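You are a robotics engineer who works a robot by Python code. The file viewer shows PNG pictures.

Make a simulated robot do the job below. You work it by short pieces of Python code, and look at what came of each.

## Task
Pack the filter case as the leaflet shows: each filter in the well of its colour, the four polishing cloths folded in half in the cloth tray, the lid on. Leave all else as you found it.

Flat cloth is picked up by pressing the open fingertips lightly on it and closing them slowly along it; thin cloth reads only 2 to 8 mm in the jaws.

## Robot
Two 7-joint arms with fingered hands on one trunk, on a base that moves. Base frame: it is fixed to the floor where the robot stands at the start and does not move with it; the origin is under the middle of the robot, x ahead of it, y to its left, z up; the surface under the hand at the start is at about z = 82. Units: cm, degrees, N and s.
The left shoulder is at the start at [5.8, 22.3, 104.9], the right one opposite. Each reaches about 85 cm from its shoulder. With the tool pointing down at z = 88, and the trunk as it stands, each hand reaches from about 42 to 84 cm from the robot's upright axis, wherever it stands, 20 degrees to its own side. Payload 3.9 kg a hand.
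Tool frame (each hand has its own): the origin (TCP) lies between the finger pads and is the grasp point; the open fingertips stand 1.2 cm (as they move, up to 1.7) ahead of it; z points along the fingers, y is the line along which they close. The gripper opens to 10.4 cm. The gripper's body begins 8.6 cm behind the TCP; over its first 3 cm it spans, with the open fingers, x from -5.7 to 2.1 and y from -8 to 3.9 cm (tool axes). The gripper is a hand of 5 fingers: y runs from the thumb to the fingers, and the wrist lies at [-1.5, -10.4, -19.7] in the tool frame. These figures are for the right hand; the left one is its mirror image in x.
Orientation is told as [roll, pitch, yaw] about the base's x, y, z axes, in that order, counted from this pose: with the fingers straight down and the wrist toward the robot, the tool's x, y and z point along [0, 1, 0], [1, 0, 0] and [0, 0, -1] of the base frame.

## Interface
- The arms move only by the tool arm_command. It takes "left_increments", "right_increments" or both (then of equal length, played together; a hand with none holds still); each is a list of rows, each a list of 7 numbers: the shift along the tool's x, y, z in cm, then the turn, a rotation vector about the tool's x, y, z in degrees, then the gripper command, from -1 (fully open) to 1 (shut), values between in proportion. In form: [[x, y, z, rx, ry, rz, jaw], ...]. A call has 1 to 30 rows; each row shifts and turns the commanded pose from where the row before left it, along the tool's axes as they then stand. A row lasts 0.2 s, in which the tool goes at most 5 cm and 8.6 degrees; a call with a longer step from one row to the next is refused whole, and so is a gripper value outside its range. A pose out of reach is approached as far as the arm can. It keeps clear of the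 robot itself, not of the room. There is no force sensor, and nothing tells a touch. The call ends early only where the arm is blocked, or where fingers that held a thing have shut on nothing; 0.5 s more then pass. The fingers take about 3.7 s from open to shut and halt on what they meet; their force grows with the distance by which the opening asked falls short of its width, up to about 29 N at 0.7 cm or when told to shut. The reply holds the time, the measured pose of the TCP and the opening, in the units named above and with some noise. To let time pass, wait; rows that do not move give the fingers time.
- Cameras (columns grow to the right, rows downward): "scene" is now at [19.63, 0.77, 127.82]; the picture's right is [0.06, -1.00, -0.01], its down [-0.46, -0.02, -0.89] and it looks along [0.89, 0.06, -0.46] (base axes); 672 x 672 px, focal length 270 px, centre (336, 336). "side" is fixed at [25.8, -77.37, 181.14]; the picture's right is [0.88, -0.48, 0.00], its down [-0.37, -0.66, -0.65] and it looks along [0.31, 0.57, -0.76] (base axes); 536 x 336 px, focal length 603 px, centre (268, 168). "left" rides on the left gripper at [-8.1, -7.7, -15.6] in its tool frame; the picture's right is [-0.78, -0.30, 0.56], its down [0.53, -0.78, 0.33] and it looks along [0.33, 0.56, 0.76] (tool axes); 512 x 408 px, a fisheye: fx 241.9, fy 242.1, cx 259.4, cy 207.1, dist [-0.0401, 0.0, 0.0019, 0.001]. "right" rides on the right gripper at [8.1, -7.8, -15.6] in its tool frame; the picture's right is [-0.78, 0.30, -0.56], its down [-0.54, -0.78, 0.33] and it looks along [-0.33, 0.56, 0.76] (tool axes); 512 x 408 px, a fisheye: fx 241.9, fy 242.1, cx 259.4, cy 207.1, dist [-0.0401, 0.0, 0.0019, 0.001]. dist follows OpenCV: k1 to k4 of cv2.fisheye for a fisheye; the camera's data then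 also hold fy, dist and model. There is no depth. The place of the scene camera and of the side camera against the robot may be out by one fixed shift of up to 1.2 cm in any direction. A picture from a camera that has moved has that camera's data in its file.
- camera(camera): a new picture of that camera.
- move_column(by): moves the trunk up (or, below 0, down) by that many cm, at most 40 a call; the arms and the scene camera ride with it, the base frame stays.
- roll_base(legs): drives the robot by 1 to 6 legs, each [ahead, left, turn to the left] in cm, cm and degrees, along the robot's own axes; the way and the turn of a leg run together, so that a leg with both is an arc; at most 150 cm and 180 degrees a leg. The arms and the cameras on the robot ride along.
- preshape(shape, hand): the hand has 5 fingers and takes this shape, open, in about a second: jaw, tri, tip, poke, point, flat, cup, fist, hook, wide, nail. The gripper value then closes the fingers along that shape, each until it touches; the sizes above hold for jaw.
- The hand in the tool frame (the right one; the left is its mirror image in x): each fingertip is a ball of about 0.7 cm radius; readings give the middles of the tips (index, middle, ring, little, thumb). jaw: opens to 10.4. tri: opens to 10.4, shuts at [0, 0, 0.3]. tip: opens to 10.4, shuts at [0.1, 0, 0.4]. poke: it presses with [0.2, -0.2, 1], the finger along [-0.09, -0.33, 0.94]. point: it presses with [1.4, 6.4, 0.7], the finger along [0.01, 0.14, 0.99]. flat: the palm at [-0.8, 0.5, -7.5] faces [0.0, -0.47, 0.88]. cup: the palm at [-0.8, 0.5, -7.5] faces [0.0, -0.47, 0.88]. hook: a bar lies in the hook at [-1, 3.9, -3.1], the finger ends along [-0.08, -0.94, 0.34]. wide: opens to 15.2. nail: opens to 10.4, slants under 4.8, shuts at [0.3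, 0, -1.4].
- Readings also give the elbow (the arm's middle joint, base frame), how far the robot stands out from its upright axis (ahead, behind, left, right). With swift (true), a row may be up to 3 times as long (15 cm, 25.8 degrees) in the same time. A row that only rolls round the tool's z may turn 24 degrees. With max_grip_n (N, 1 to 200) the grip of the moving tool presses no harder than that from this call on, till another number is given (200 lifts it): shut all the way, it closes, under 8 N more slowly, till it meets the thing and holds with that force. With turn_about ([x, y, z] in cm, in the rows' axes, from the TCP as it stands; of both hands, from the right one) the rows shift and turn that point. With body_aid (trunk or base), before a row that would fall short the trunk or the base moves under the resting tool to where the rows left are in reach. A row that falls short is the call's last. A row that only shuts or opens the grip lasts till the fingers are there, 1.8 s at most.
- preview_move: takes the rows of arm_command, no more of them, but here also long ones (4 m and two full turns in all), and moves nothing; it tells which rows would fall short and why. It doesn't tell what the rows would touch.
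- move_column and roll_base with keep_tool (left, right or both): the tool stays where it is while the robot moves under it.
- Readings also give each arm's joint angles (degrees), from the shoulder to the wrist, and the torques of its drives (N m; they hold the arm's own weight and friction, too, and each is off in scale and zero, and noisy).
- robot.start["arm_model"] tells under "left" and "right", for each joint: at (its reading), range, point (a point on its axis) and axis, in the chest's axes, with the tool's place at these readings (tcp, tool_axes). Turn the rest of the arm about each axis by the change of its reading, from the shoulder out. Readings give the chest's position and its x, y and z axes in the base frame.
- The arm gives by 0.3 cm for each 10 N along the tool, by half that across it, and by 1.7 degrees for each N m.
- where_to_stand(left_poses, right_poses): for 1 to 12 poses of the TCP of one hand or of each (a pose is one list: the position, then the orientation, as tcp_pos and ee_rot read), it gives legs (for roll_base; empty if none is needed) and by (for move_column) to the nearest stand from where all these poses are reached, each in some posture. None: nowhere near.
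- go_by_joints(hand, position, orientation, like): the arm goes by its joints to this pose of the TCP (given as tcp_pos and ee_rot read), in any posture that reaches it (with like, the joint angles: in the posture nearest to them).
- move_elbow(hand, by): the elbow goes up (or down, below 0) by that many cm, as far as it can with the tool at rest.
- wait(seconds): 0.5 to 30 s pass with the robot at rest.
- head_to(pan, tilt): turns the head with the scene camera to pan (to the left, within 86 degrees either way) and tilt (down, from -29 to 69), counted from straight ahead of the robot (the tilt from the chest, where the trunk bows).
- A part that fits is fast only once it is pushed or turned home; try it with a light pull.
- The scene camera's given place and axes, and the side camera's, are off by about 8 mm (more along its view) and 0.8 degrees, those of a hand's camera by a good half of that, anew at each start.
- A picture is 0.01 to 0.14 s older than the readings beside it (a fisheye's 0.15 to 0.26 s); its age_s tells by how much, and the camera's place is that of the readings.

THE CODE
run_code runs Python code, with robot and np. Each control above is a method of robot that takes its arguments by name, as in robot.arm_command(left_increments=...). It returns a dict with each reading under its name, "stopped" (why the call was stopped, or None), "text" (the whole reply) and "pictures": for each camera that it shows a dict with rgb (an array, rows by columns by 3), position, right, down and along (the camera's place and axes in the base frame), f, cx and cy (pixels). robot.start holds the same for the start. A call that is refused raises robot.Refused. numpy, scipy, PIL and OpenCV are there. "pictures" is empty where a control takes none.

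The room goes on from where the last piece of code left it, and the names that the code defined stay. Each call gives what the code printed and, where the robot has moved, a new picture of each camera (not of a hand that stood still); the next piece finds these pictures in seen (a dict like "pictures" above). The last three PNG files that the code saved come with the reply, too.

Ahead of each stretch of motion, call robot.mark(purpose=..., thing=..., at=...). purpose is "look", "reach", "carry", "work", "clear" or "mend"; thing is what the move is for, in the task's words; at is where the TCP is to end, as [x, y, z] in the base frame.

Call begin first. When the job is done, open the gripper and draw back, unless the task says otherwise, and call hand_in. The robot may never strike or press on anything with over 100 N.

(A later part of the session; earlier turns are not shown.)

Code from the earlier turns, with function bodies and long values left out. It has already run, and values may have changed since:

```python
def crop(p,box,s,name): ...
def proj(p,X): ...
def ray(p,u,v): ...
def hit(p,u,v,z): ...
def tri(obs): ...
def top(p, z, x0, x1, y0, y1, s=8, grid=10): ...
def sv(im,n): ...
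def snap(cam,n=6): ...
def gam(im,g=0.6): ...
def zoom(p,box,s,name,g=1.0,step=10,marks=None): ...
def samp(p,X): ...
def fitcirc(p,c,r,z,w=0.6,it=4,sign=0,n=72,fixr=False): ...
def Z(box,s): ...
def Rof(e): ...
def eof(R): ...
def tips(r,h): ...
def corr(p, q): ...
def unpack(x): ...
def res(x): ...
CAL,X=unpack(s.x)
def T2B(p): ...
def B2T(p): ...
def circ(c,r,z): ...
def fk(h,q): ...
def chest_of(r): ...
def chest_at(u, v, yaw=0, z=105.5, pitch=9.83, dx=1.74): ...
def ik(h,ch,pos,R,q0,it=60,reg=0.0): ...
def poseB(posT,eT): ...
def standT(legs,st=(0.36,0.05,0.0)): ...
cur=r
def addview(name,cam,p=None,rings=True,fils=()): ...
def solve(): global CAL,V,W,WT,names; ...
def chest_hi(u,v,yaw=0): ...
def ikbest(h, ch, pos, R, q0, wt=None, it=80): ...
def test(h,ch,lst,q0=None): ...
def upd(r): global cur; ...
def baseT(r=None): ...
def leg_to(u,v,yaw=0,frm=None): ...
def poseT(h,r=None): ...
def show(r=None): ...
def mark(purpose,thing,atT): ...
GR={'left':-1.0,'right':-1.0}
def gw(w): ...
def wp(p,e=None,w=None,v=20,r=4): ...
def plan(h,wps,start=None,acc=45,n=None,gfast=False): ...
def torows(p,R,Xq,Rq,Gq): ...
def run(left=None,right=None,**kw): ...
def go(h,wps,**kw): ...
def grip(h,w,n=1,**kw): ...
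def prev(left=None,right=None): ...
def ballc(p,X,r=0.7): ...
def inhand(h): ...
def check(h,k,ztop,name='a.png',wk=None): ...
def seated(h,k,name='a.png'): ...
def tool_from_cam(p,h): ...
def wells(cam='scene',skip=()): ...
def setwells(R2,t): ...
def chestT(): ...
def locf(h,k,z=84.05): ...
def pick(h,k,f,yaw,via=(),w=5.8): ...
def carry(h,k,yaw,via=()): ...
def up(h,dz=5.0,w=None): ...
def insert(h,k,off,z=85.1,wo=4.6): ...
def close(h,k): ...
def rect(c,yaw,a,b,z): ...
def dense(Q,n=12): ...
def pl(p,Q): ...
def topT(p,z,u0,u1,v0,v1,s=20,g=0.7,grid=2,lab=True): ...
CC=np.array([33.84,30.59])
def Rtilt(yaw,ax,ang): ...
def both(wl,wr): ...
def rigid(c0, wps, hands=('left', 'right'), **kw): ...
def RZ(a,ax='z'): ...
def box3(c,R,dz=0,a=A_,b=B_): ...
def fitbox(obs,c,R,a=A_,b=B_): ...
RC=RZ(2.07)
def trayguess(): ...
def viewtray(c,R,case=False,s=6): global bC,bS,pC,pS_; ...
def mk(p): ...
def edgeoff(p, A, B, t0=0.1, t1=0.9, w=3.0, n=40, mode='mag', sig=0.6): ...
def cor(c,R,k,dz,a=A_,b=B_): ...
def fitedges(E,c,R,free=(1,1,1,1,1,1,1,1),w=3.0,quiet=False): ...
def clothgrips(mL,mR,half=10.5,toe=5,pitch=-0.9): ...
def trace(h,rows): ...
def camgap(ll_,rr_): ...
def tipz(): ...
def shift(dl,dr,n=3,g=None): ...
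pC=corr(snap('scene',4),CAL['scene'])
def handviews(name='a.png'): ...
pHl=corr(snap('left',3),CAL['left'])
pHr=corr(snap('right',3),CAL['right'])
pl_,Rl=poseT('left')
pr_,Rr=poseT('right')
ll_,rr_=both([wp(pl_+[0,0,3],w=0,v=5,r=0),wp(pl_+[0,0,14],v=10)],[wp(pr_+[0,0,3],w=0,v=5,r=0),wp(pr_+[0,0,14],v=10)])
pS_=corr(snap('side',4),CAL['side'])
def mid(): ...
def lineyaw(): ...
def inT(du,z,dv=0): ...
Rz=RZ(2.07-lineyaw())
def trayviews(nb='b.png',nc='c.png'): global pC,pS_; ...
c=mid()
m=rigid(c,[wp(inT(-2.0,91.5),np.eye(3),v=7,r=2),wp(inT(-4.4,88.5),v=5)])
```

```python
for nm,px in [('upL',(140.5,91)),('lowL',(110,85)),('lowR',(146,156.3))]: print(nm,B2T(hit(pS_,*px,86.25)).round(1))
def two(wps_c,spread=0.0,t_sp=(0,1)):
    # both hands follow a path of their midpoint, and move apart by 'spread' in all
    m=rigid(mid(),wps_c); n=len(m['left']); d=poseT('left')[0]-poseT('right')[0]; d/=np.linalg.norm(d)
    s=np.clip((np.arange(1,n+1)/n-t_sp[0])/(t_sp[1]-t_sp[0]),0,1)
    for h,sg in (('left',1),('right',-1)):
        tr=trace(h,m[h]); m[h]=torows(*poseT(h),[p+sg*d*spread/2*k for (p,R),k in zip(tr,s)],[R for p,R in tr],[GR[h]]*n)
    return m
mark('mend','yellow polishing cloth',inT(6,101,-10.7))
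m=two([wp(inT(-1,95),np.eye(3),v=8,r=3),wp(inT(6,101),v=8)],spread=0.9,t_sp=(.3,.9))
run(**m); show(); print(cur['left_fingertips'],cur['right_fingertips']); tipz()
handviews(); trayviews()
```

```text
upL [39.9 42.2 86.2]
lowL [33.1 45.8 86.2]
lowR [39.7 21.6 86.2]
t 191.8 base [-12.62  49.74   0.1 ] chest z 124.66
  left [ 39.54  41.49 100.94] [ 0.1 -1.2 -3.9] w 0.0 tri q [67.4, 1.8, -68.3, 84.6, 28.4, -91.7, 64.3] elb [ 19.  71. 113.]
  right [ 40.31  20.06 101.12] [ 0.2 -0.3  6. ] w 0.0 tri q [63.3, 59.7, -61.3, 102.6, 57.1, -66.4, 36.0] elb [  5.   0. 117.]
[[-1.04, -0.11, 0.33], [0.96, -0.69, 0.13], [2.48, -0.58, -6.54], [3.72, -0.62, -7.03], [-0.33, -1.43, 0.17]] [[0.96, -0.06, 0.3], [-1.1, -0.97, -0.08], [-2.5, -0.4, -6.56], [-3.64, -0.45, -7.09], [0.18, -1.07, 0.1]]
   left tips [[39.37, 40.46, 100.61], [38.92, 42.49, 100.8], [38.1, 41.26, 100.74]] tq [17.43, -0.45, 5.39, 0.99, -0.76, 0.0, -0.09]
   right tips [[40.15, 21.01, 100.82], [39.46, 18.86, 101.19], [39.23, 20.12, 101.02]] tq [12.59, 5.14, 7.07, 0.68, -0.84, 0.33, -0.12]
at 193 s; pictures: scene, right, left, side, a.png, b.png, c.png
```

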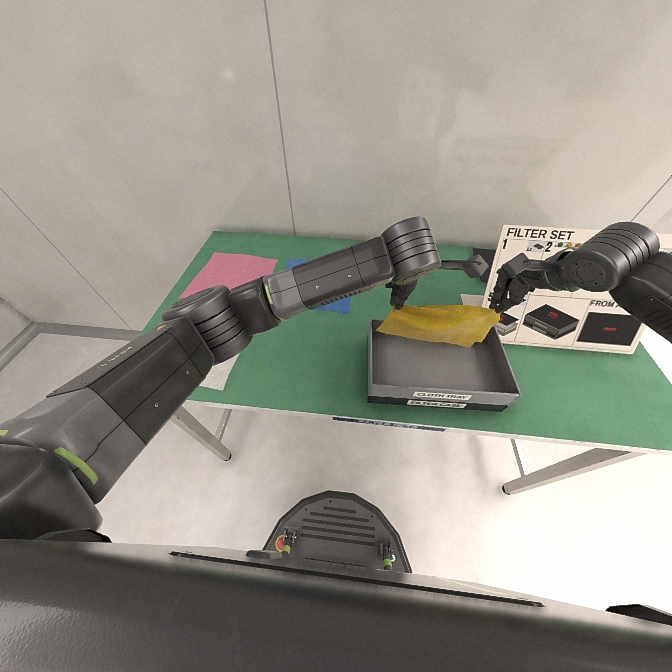

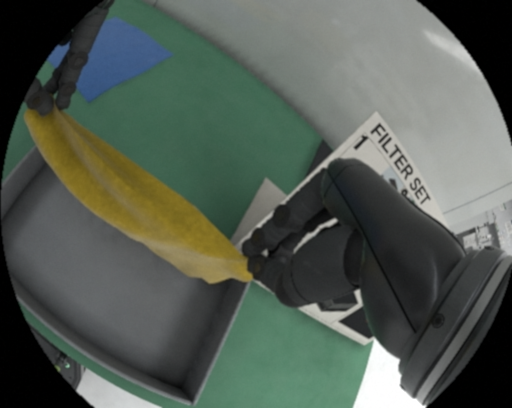

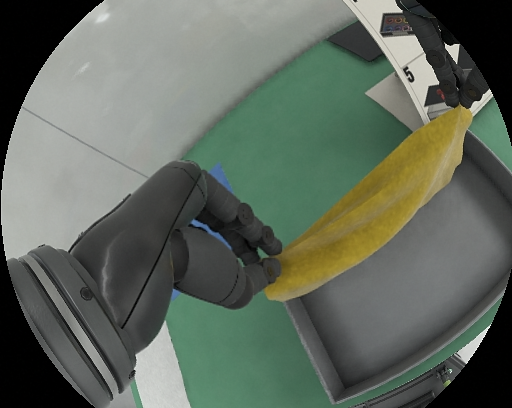

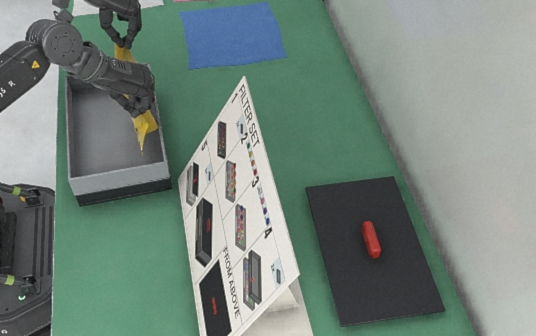

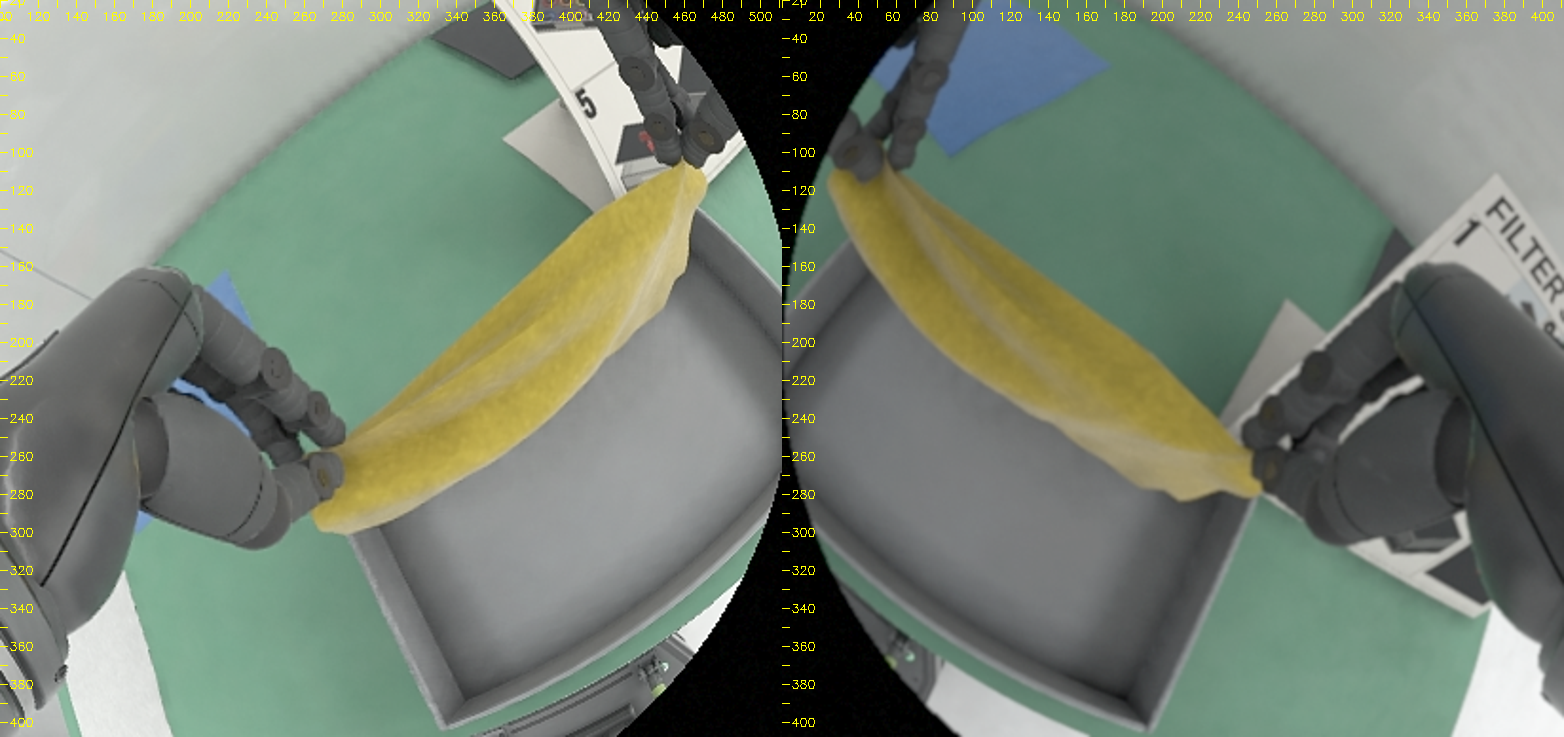

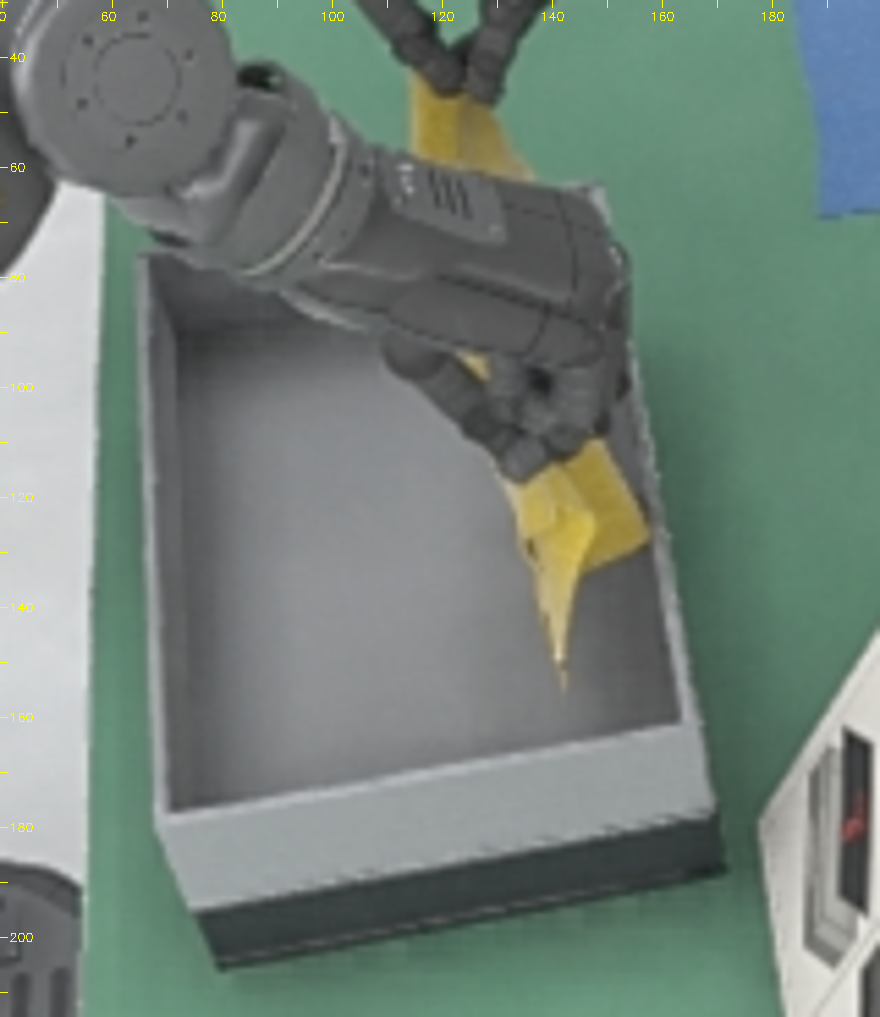

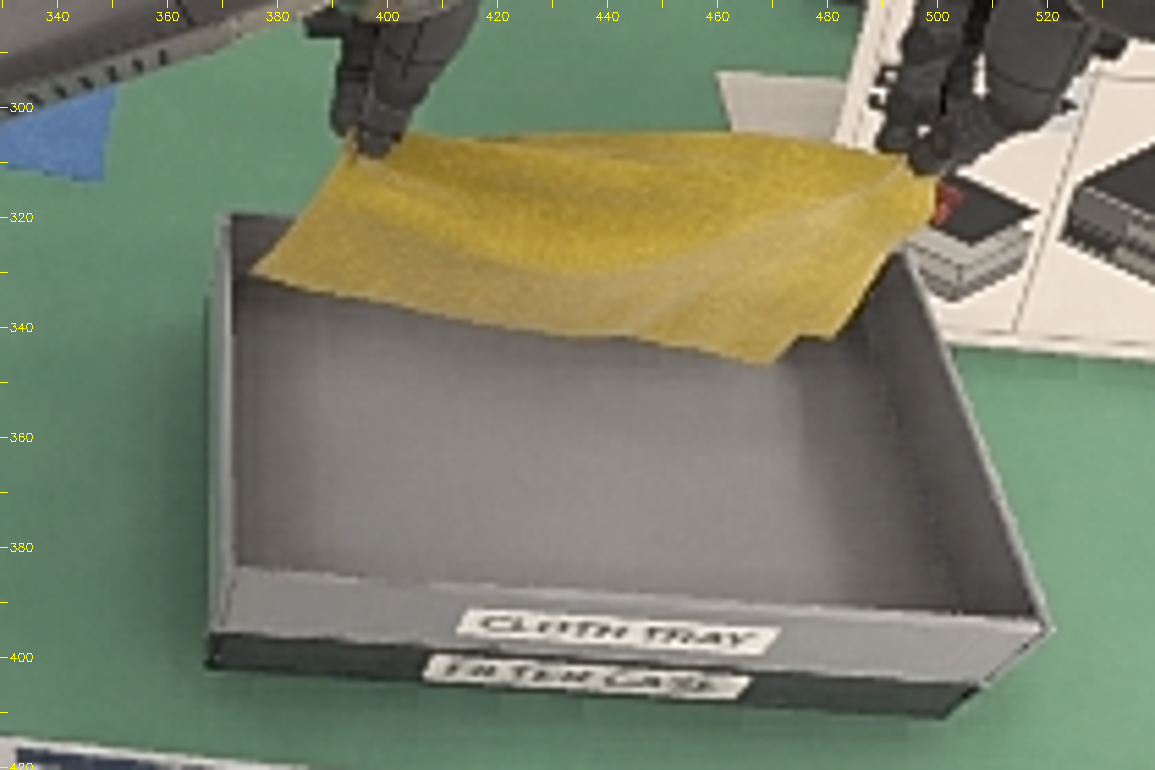

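```python
def onplane_u(p,px,u):
    d=B2T(ray(p,*px)); o=B2T(p['position']); return o+d*(u-o[0])/d[0]
for px in [(375,330),(469,346.5),(481,341.5)]: print(px,onplane_u(pC,px,39).round(1))
mark('mend','yellow polishing cloth',[32,55.8,84.4])
c=mid()
m=two([wp(c+[1,2,4.5],np.eye(3),v=10,r=2),wp([48.5,64,105],v=16,r=4),wp([48.5,66.5,97.5],v=10,r=2),wp([37,66.5,90],v=8,r=4),wp([32,66.5,84.4],v=6)])
print(len(m['left'])); prev(**m); run(**m); show()
handviews()
pHl=corr(snap('left',3),CAL['left']); pHr=corr(snap('right',3),CAL['right'])
sv(np.hstack([topT(pHl,82.25,22,54,48,84,s=19,g=.9,grid=2),topT(pHr,82.25,22,54,48,84,s=19,g=.9,grid=2)]),'b.png')
```

```text
(375, 330) [39.  45.2 90.9]
(469, 346.5) [39.  21.2 87.5]
(481, 341.5) [39.  19.3 89.9]
32
every row is in reach
left fingertips at the last pose, as now bent (base frame): [[53.8, 63.2, 85.4], [54.0, 65.3, 85.6], [54.6, 66.7, 92.2], [54.9, 67.8, 92.7], [52.8, 64.3, 85.5]]
right fingertips at the last pose, as now bent (base frame): [[48.7, 44.3, 85.6], [47.5, 42.5, 86.0], [47.7, 40.9, 92.4], [47.4, 39.7, 93.0], [47.7, 43.6, 85.8]]
t 200.1 base [-12.62  49.74   0.1 ] chest z 124.58
  left [31.44 77.42 84.24] [ 0.  -1.3 -4. ] w 0.0 tri q [30.6, 59.1, -56.1, 111.2, 27.1, -54.9, 53.3] elb [ -1. 100. 109.]
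  right [32.25 55.96 84.43] [-0.  -0.3  6. ] w 0.0 tri q [55.5, 10.6, -86.1, 92.1, 19.2, -79.6, 79.0] elb [ 15.  24. 106.]
at 200 s; pictures: scene, right, left, side, a.png, b.png
```

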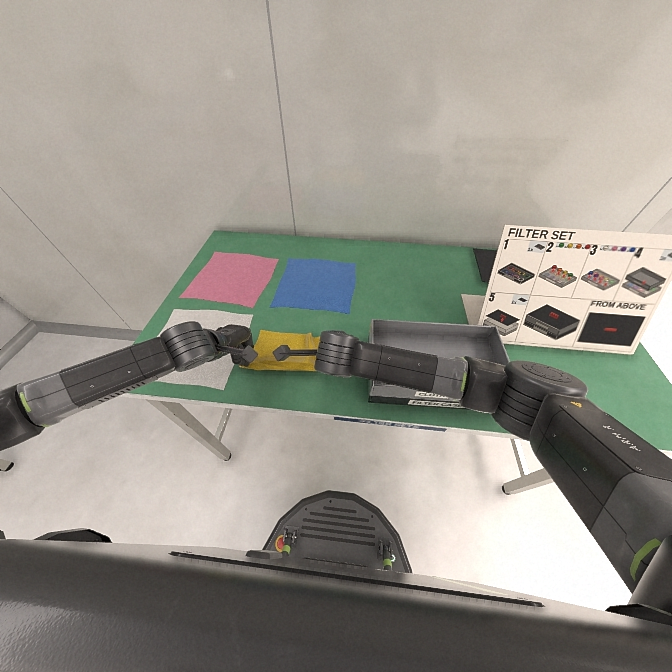

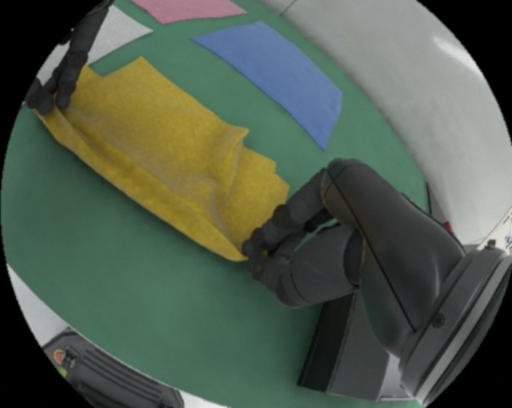

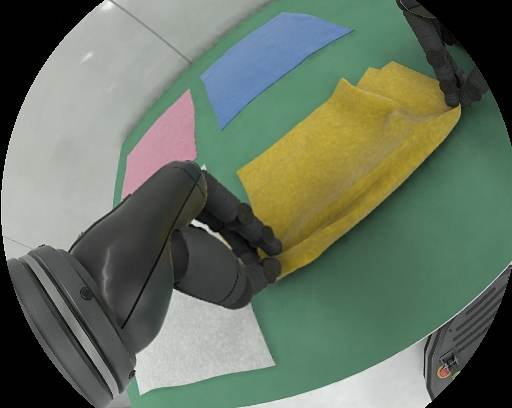

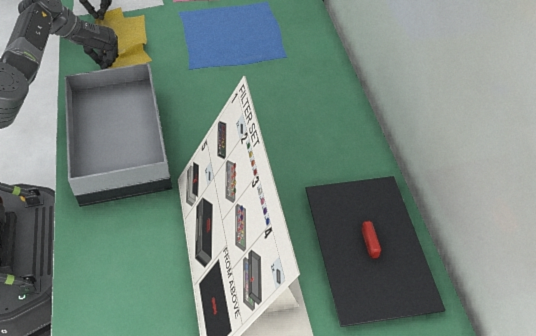

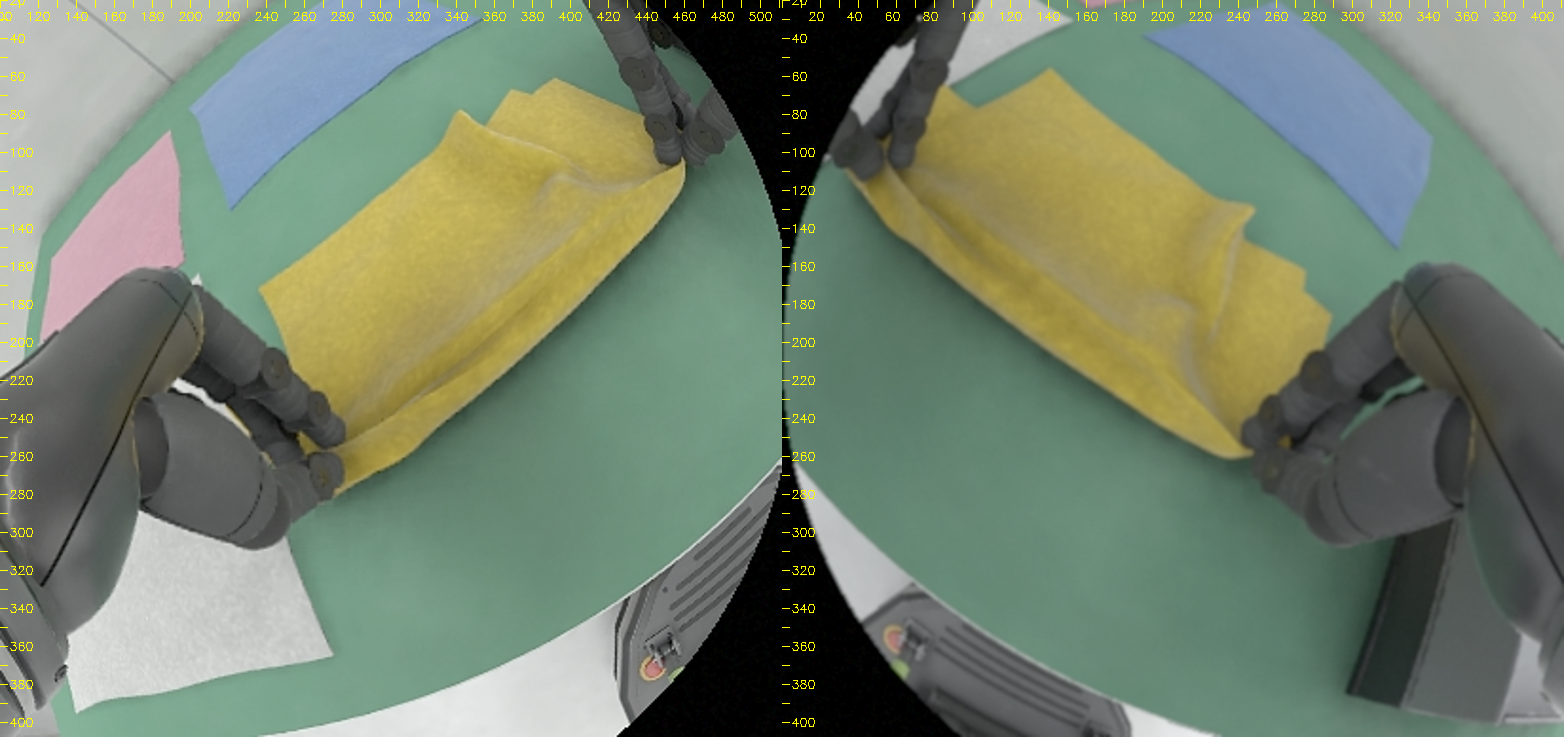

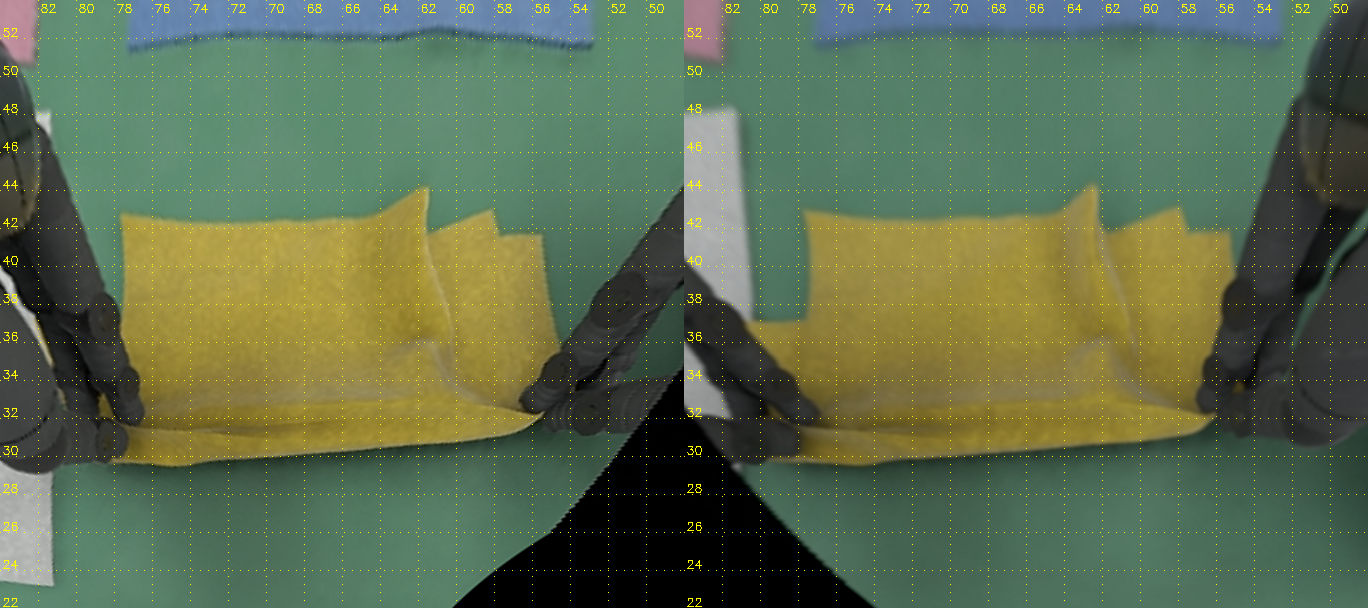

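```python
run(left=[[0,0,0,0,0,0,gw(3.5)]],right=[[0,0,0,0,0,0,gw(3.5)]])
pl_,Rl=poseT('left'); pr_,Rr=poseT('right')
ll_,rr_=both([wp(pl_+[0,0,4.5],v=8,r=2),wp([38.5,76.5,89],Rof([0,-.6,-6]),v=10)],[wp(pr_+[0,0,4.5],v=8,r=2),wp([38.5,56,89],Rof([0,-.6,6]),v=10)])
print(camgap(ll_,rr_))
run(left=ll_,right=rr_); show(); tipz()
handviews()
def tops(u0,u1,v0,v1,z=82.25,name='b.png',s=19):
    global pHl,pHr
    pHl=corr(snap('left',3),CAL['left']); pHr=corr(snap('right',3),CAL['right'])
    sv(np.hstack([topT(pHl,z,u0,u1,v0,v1,s=s,g=.9,grid=2),topT(pHr,z,u0,u1,v0,v1,s=s,g=.9,grid=2)]),name)
tops(22,54,48,84)
pS_=corr(snap('side',4),CAL['side']); zoom(pS_,(60,0,190,80),9,'c.png',0.9);
```

```text
[6.2 6.2 6.2 6.  5.8 5.6 5.5]
t 204.3 base [-12.62  49.74   0.1 ] chest z 124.61
  left [38.48 76.54 88.96] [-0.2 -0.4 -5.8] w 3.38 tri q [42.6, 52.0, -54.7, 101.1, 39.3, -59.9, 40.4] elb [  4.  97. 110.]
  right [38.5  55.97 89.08] [ 0.4 -0.6  6. ] w 3.59 tri q [61.6, 8.8, -80.9, 84.2, 26.3, -76.6, 71.1] elb [ 17.  25. 109.]
   left tips [[40.77, 75.41, 88.67], [41.04, 77.18, 88.59], [36.05, 76.79, 88.69]] tq [12.59, 6.3, 6.05, 1.95, -0.4, 0.8, 0.11]
   right tips [[40.81, 57.08, 88.71], [41.15, 55.37, 88.69], [36.09, 55.68, 88.71]] tq [14.85, -2.5, 5.66, 2.76, -0.66, 0.34, -0.03]
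at 204 s; pictures: scene, right, left, side, a.png, b.png, c.png
```

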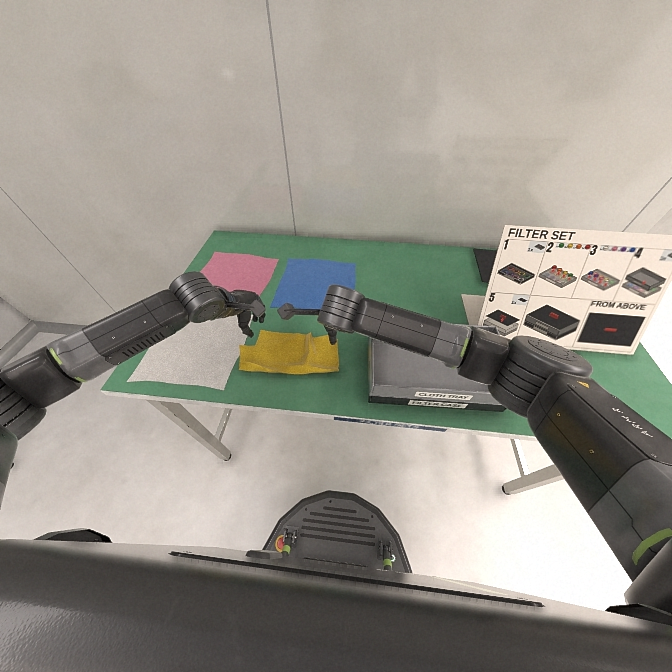

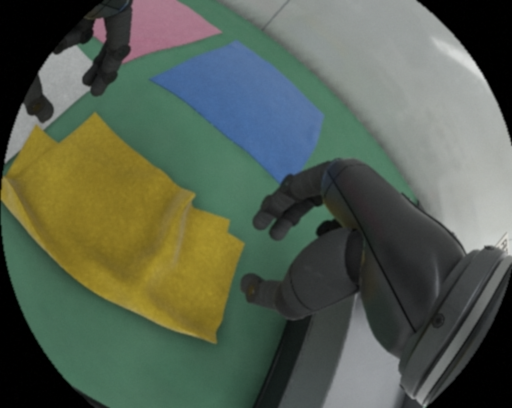

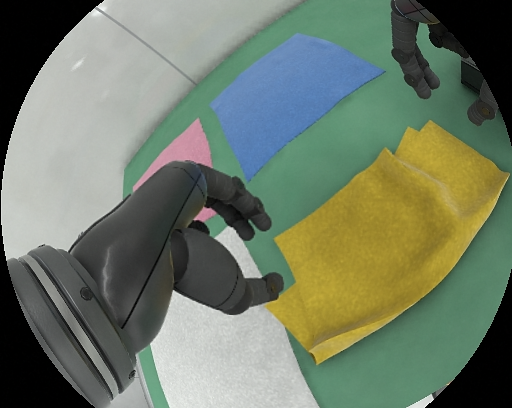

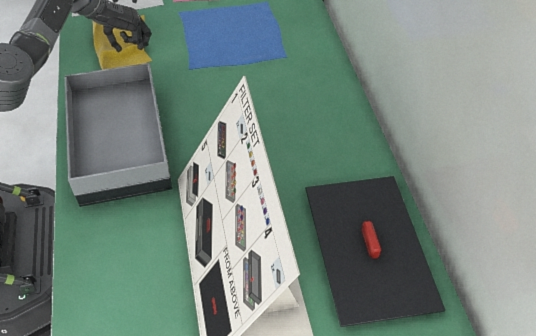

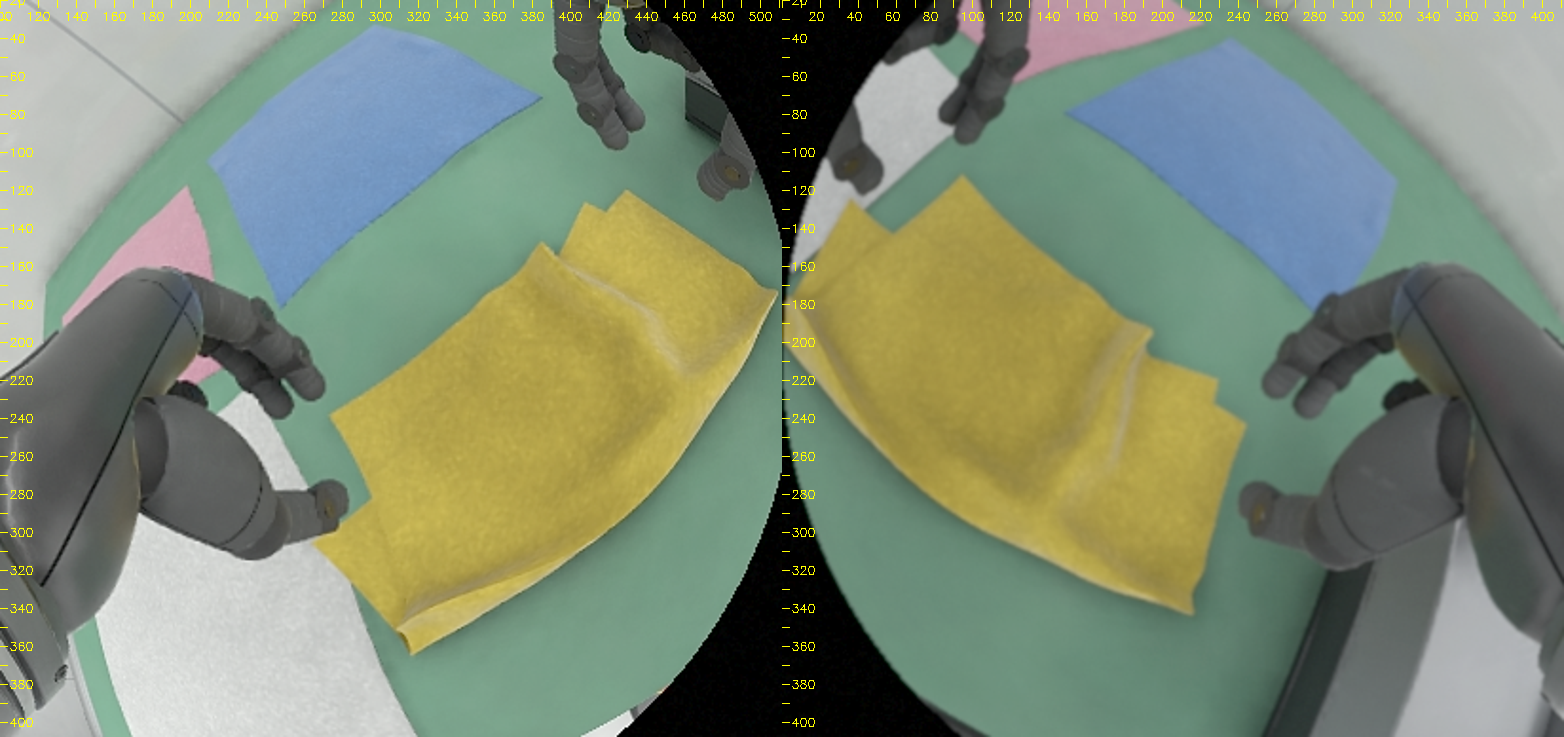

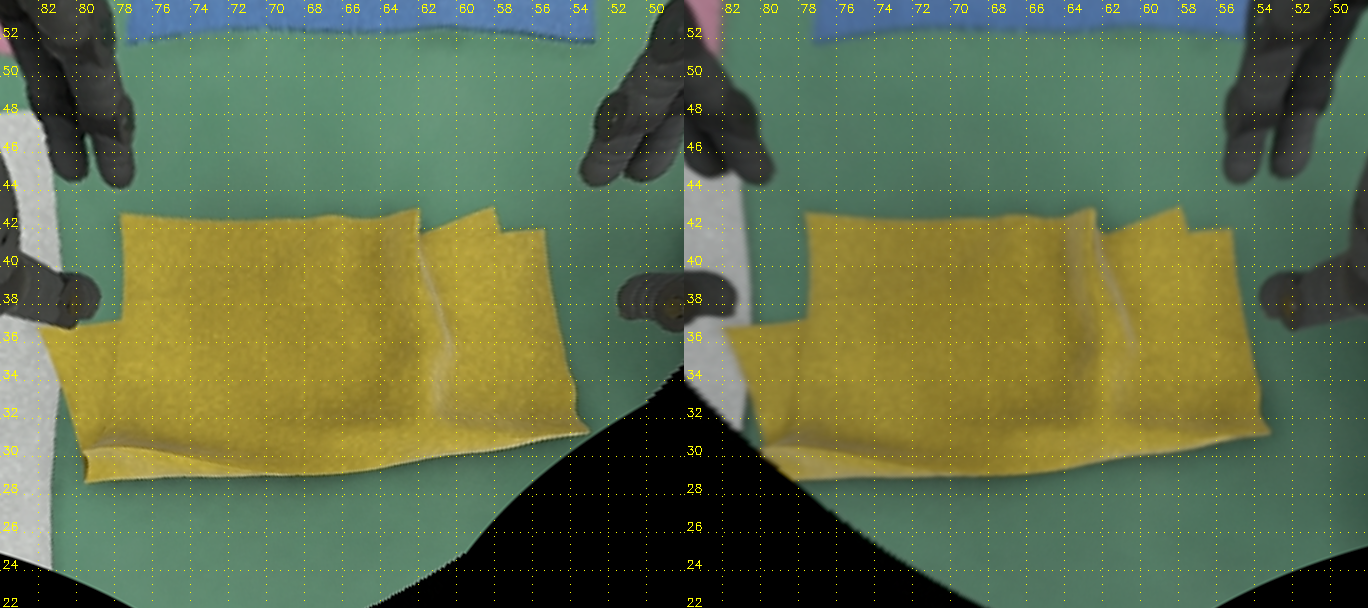

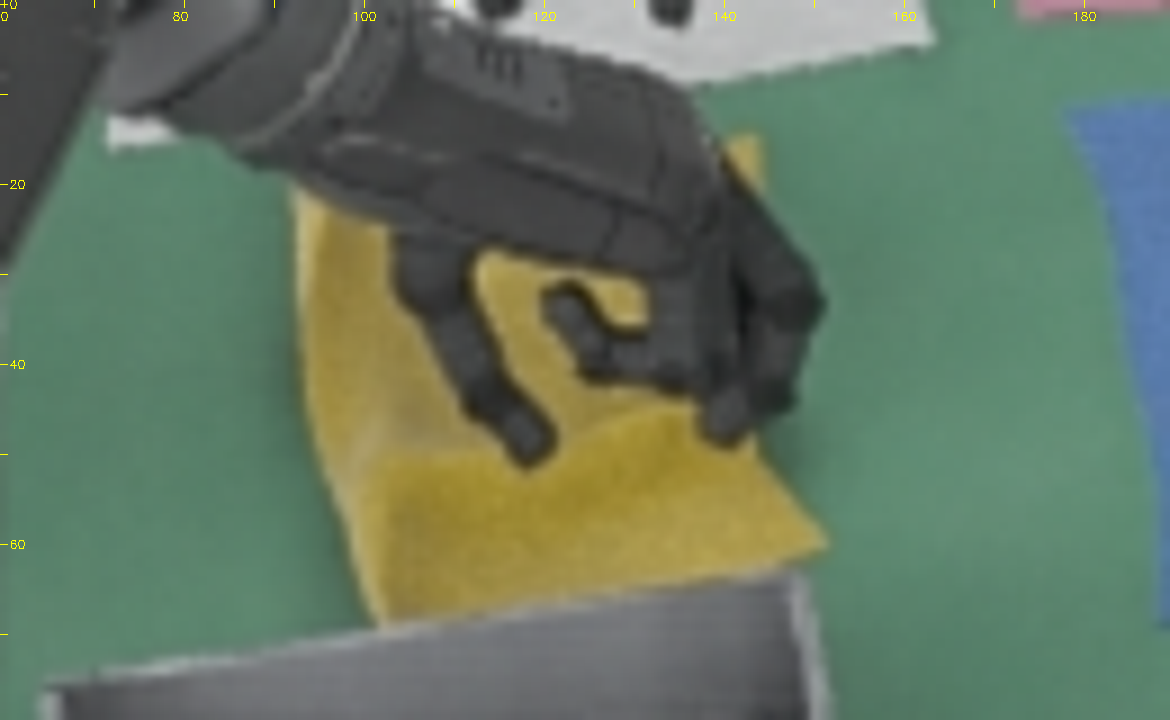

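```python
mark('mend','yellow polishing cloth',[39,55.6,83.2])
Rl2=Rof([0,-.5,-8]); Rr2=Rof([0,-.5,5])
def touch(tL,Rl2,tR,Rr2,w,zc=82.9,via_l=(),via_r=()):
    ll_,rr_=both(list(via_l)+[wp([*tL,85.5],Rl2,w=w,v=10,r=1),wp([*tL,zc],v=4)],list(via_r)+[wp([*tR,85.5],Rr2,w=w,v=10,r=1),wp([*tR,zc],v=4)])
    g=camgap(ll_,rr_).min(); print('cam gap',g,'rows',len(ll_))
    if g<4.6: raise Exception('cameras too near')
    run(left=ll_,right=rr_); show(); tipz()
touch([39.7,76.0],Rl2,[39.0,55.65],Rr2,3.0)
handviews('c.png')
rows=[[0,0,0,0,0,0,1.0]]
run(left=rows,right=rows); show(); tipz()
handviews(); tops(22,54,48,84)
```

```text
cam gap 5.6 rows 6
t 205.9 base [-12.62  49.74   0.1 ] chest z 124.74
  left [39.76 75.93 83.34] [ 0.2 -0.6 -8.2] w 2.93 tri q [39.9, 46.9, -56.7, 91.3, 36.4, -51.7, 36.3] elb [  4.  95. 107.]
  right [38.96 55.67 83.35] [-0.1 -0.5  5. ] w 2.98 tri q [57.5, 6.8, -83.7, 75.7, 22.3, -69.6, 72.4] elb [ 16.  26. 107.]
   left tips [[41.83, 74.74, 82.95], [42.1, 76.54, 83.01], [37.42, 76.41, 82.99]] tq [10.08, 6.58, 3.65, 1.1, 0.01, 0.33, -0.07]
   right tips [[41.04, 56.72, 83.01], [41.31, 54.97, 82.99], [36.66, 55.47, 83.08]] tq [11.27, -2.92, 2.72, 1.45, 0.06, 0.07, -0.17]
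t 208.1 base [-12.61  49.74   0.1 ] chest z 124.73
  left [39.72 76.   83.05] [ 0.2 -0.4 -8.2] w 0.0 tri q [39.7, 46.9, -56.8, 91.3, 36.3, -51.6, 36.4] elb [  4.  95. 107.]
  right [39.24 55.51 83.21] [-0.2 -0.8  4.8] w 0.0 tri q [57.4, 6.9, -83.8, 75.6, 21.8, -69.5, 72.7] elb [ 16.  26. 107.]
   left tips [[39.14, 75.17, 82.86], [39.35, 77.01, 82.97], [38.88, 76.11, 82.89]] tq [12.26, 6.07, 5.22, 1.93, -0.33, 0.94, 0.13]
   right tips [[39.09, 56.44, 82.98], [38.8, 54.52, 83.17], [38.94, 55.58, 83.22]] tq [10.69, -4.68, 2.83, 3.03, 0.51, 0.21, -0.14]
at 209 s; pictures: scene, right, left, side, c.png, a.png, b.png
```

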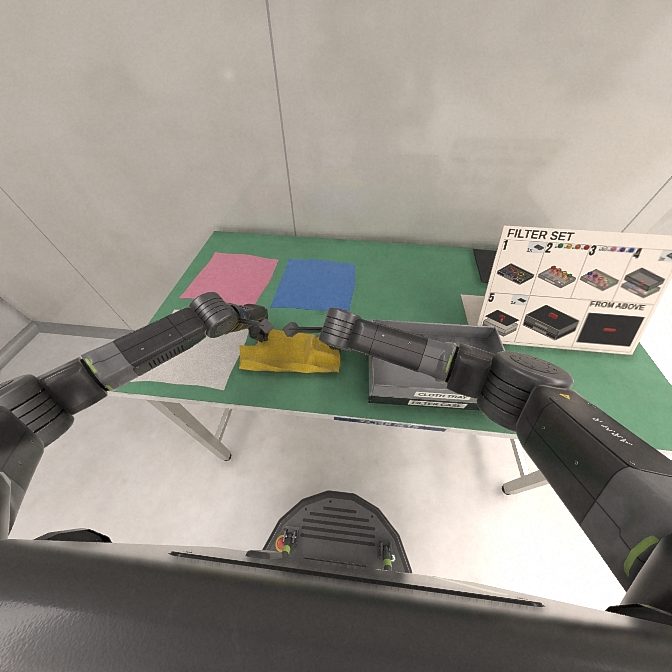

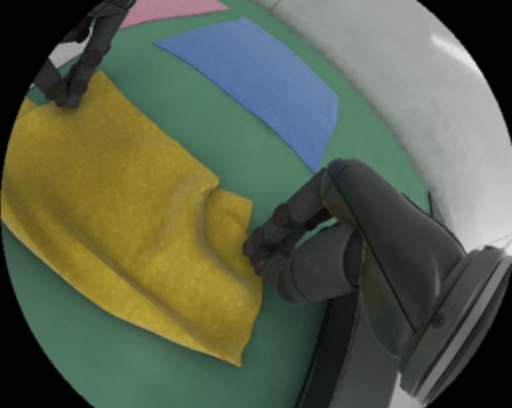

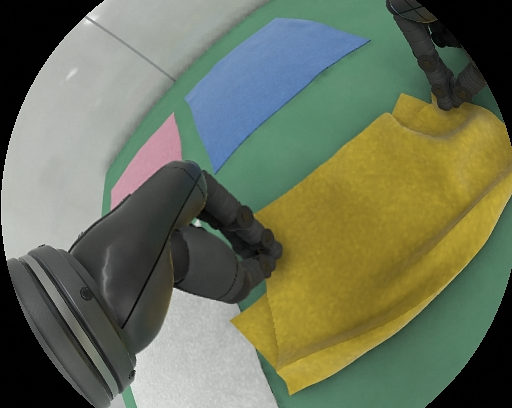

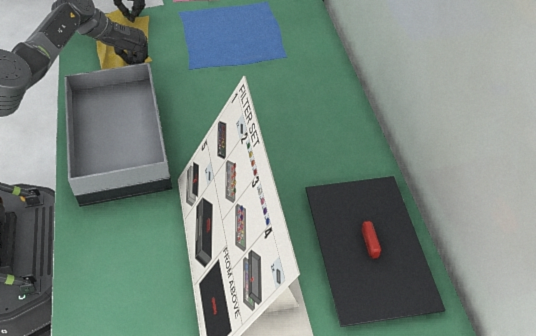

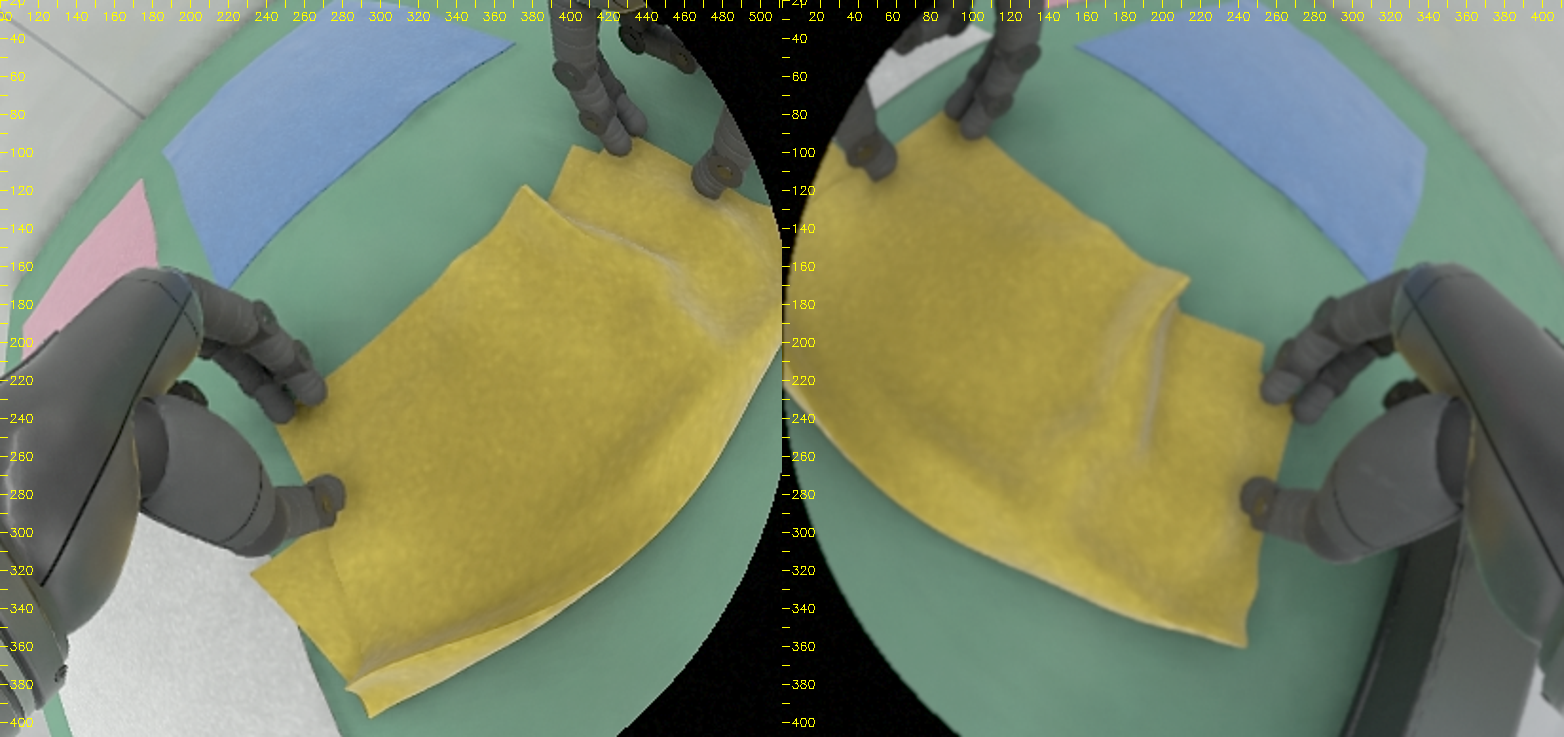

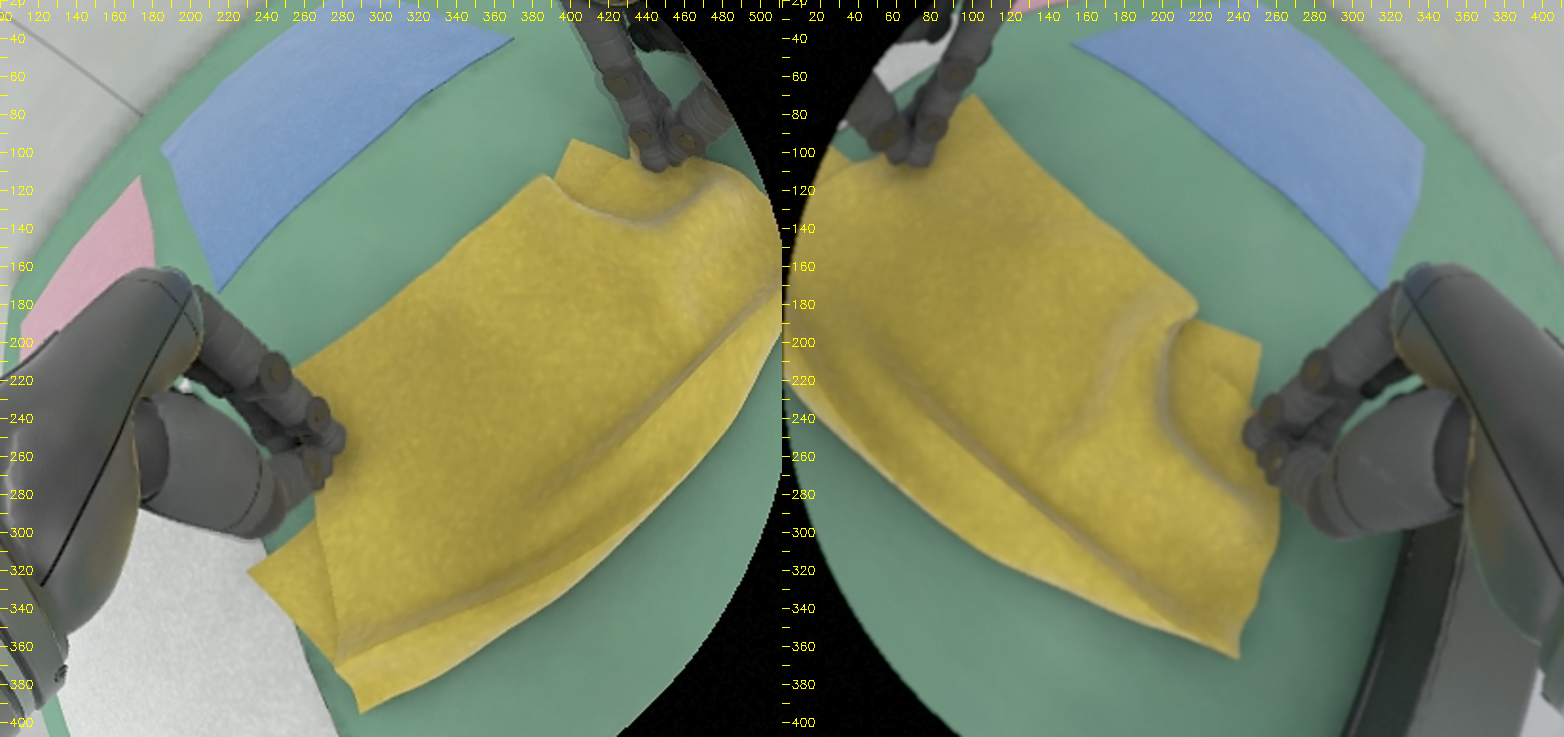

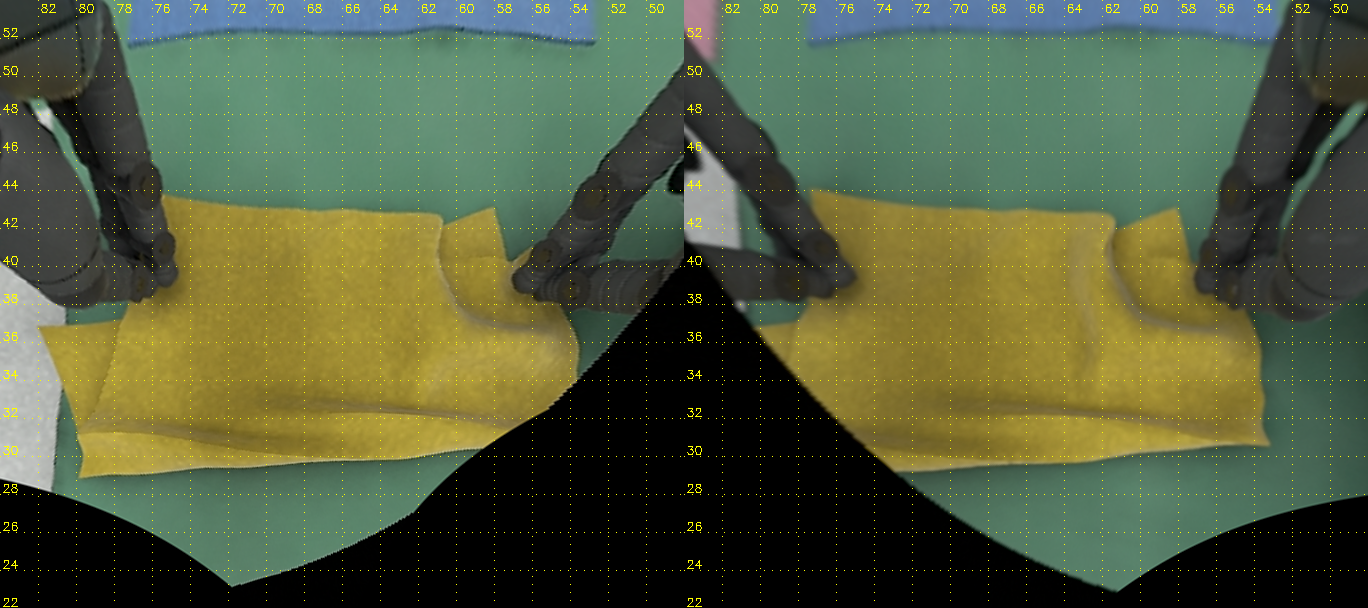

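```python
pl_,Rl=poseT('left'); pr_,Rr=poseT('right')
ll_,rr_=both([wp(pl_+[0,0,2.6],w=0,v=5)],[wp(pr_+[0,0,2.6],w=0,v=5)])
run(left=ll_,right=rr_); show(); print(cur['left_fingertips'],cur['right_fingertips'])
handviews(); tops(26,50,50,84,s=20)
```

```text
t 210.1 base [-12.62  49.74   0.1 ] chest z 124.61
  left [39.75 75.98 85.55] [ 0.2 -0.5 -8.1] w 0.0 tri q [42.2, 48.8, -57.3, 94.8, 38.1, -54.5, 37.4] elb [  4.  96. 108.]
  right [39.05 55.62 85.47] [-0.2 -0.4  5. ] w 0.0 tri q [59.8, 7.7, -83.5, 79.1, 24.3, -72.6, 72.6] elb [ 17.  25. 108.]
[[-0.96, 0.11, 0.37], [1.03, -0.17, 0.14], [2.48, -0.35, -6.67], [3.78, -0.55, -7.2], [0.06, -0.74, 0.12]] [[1.11, 0.06, 0.34], [-0.91, -0.46, 0.01], [-2.43, -0.41, -6.51], [-3.72, -0.45, -7.15], [0.21, -0.25, -0.02]]
at 210 s; pictures: scene, right, left, side, a.png, b.png
```

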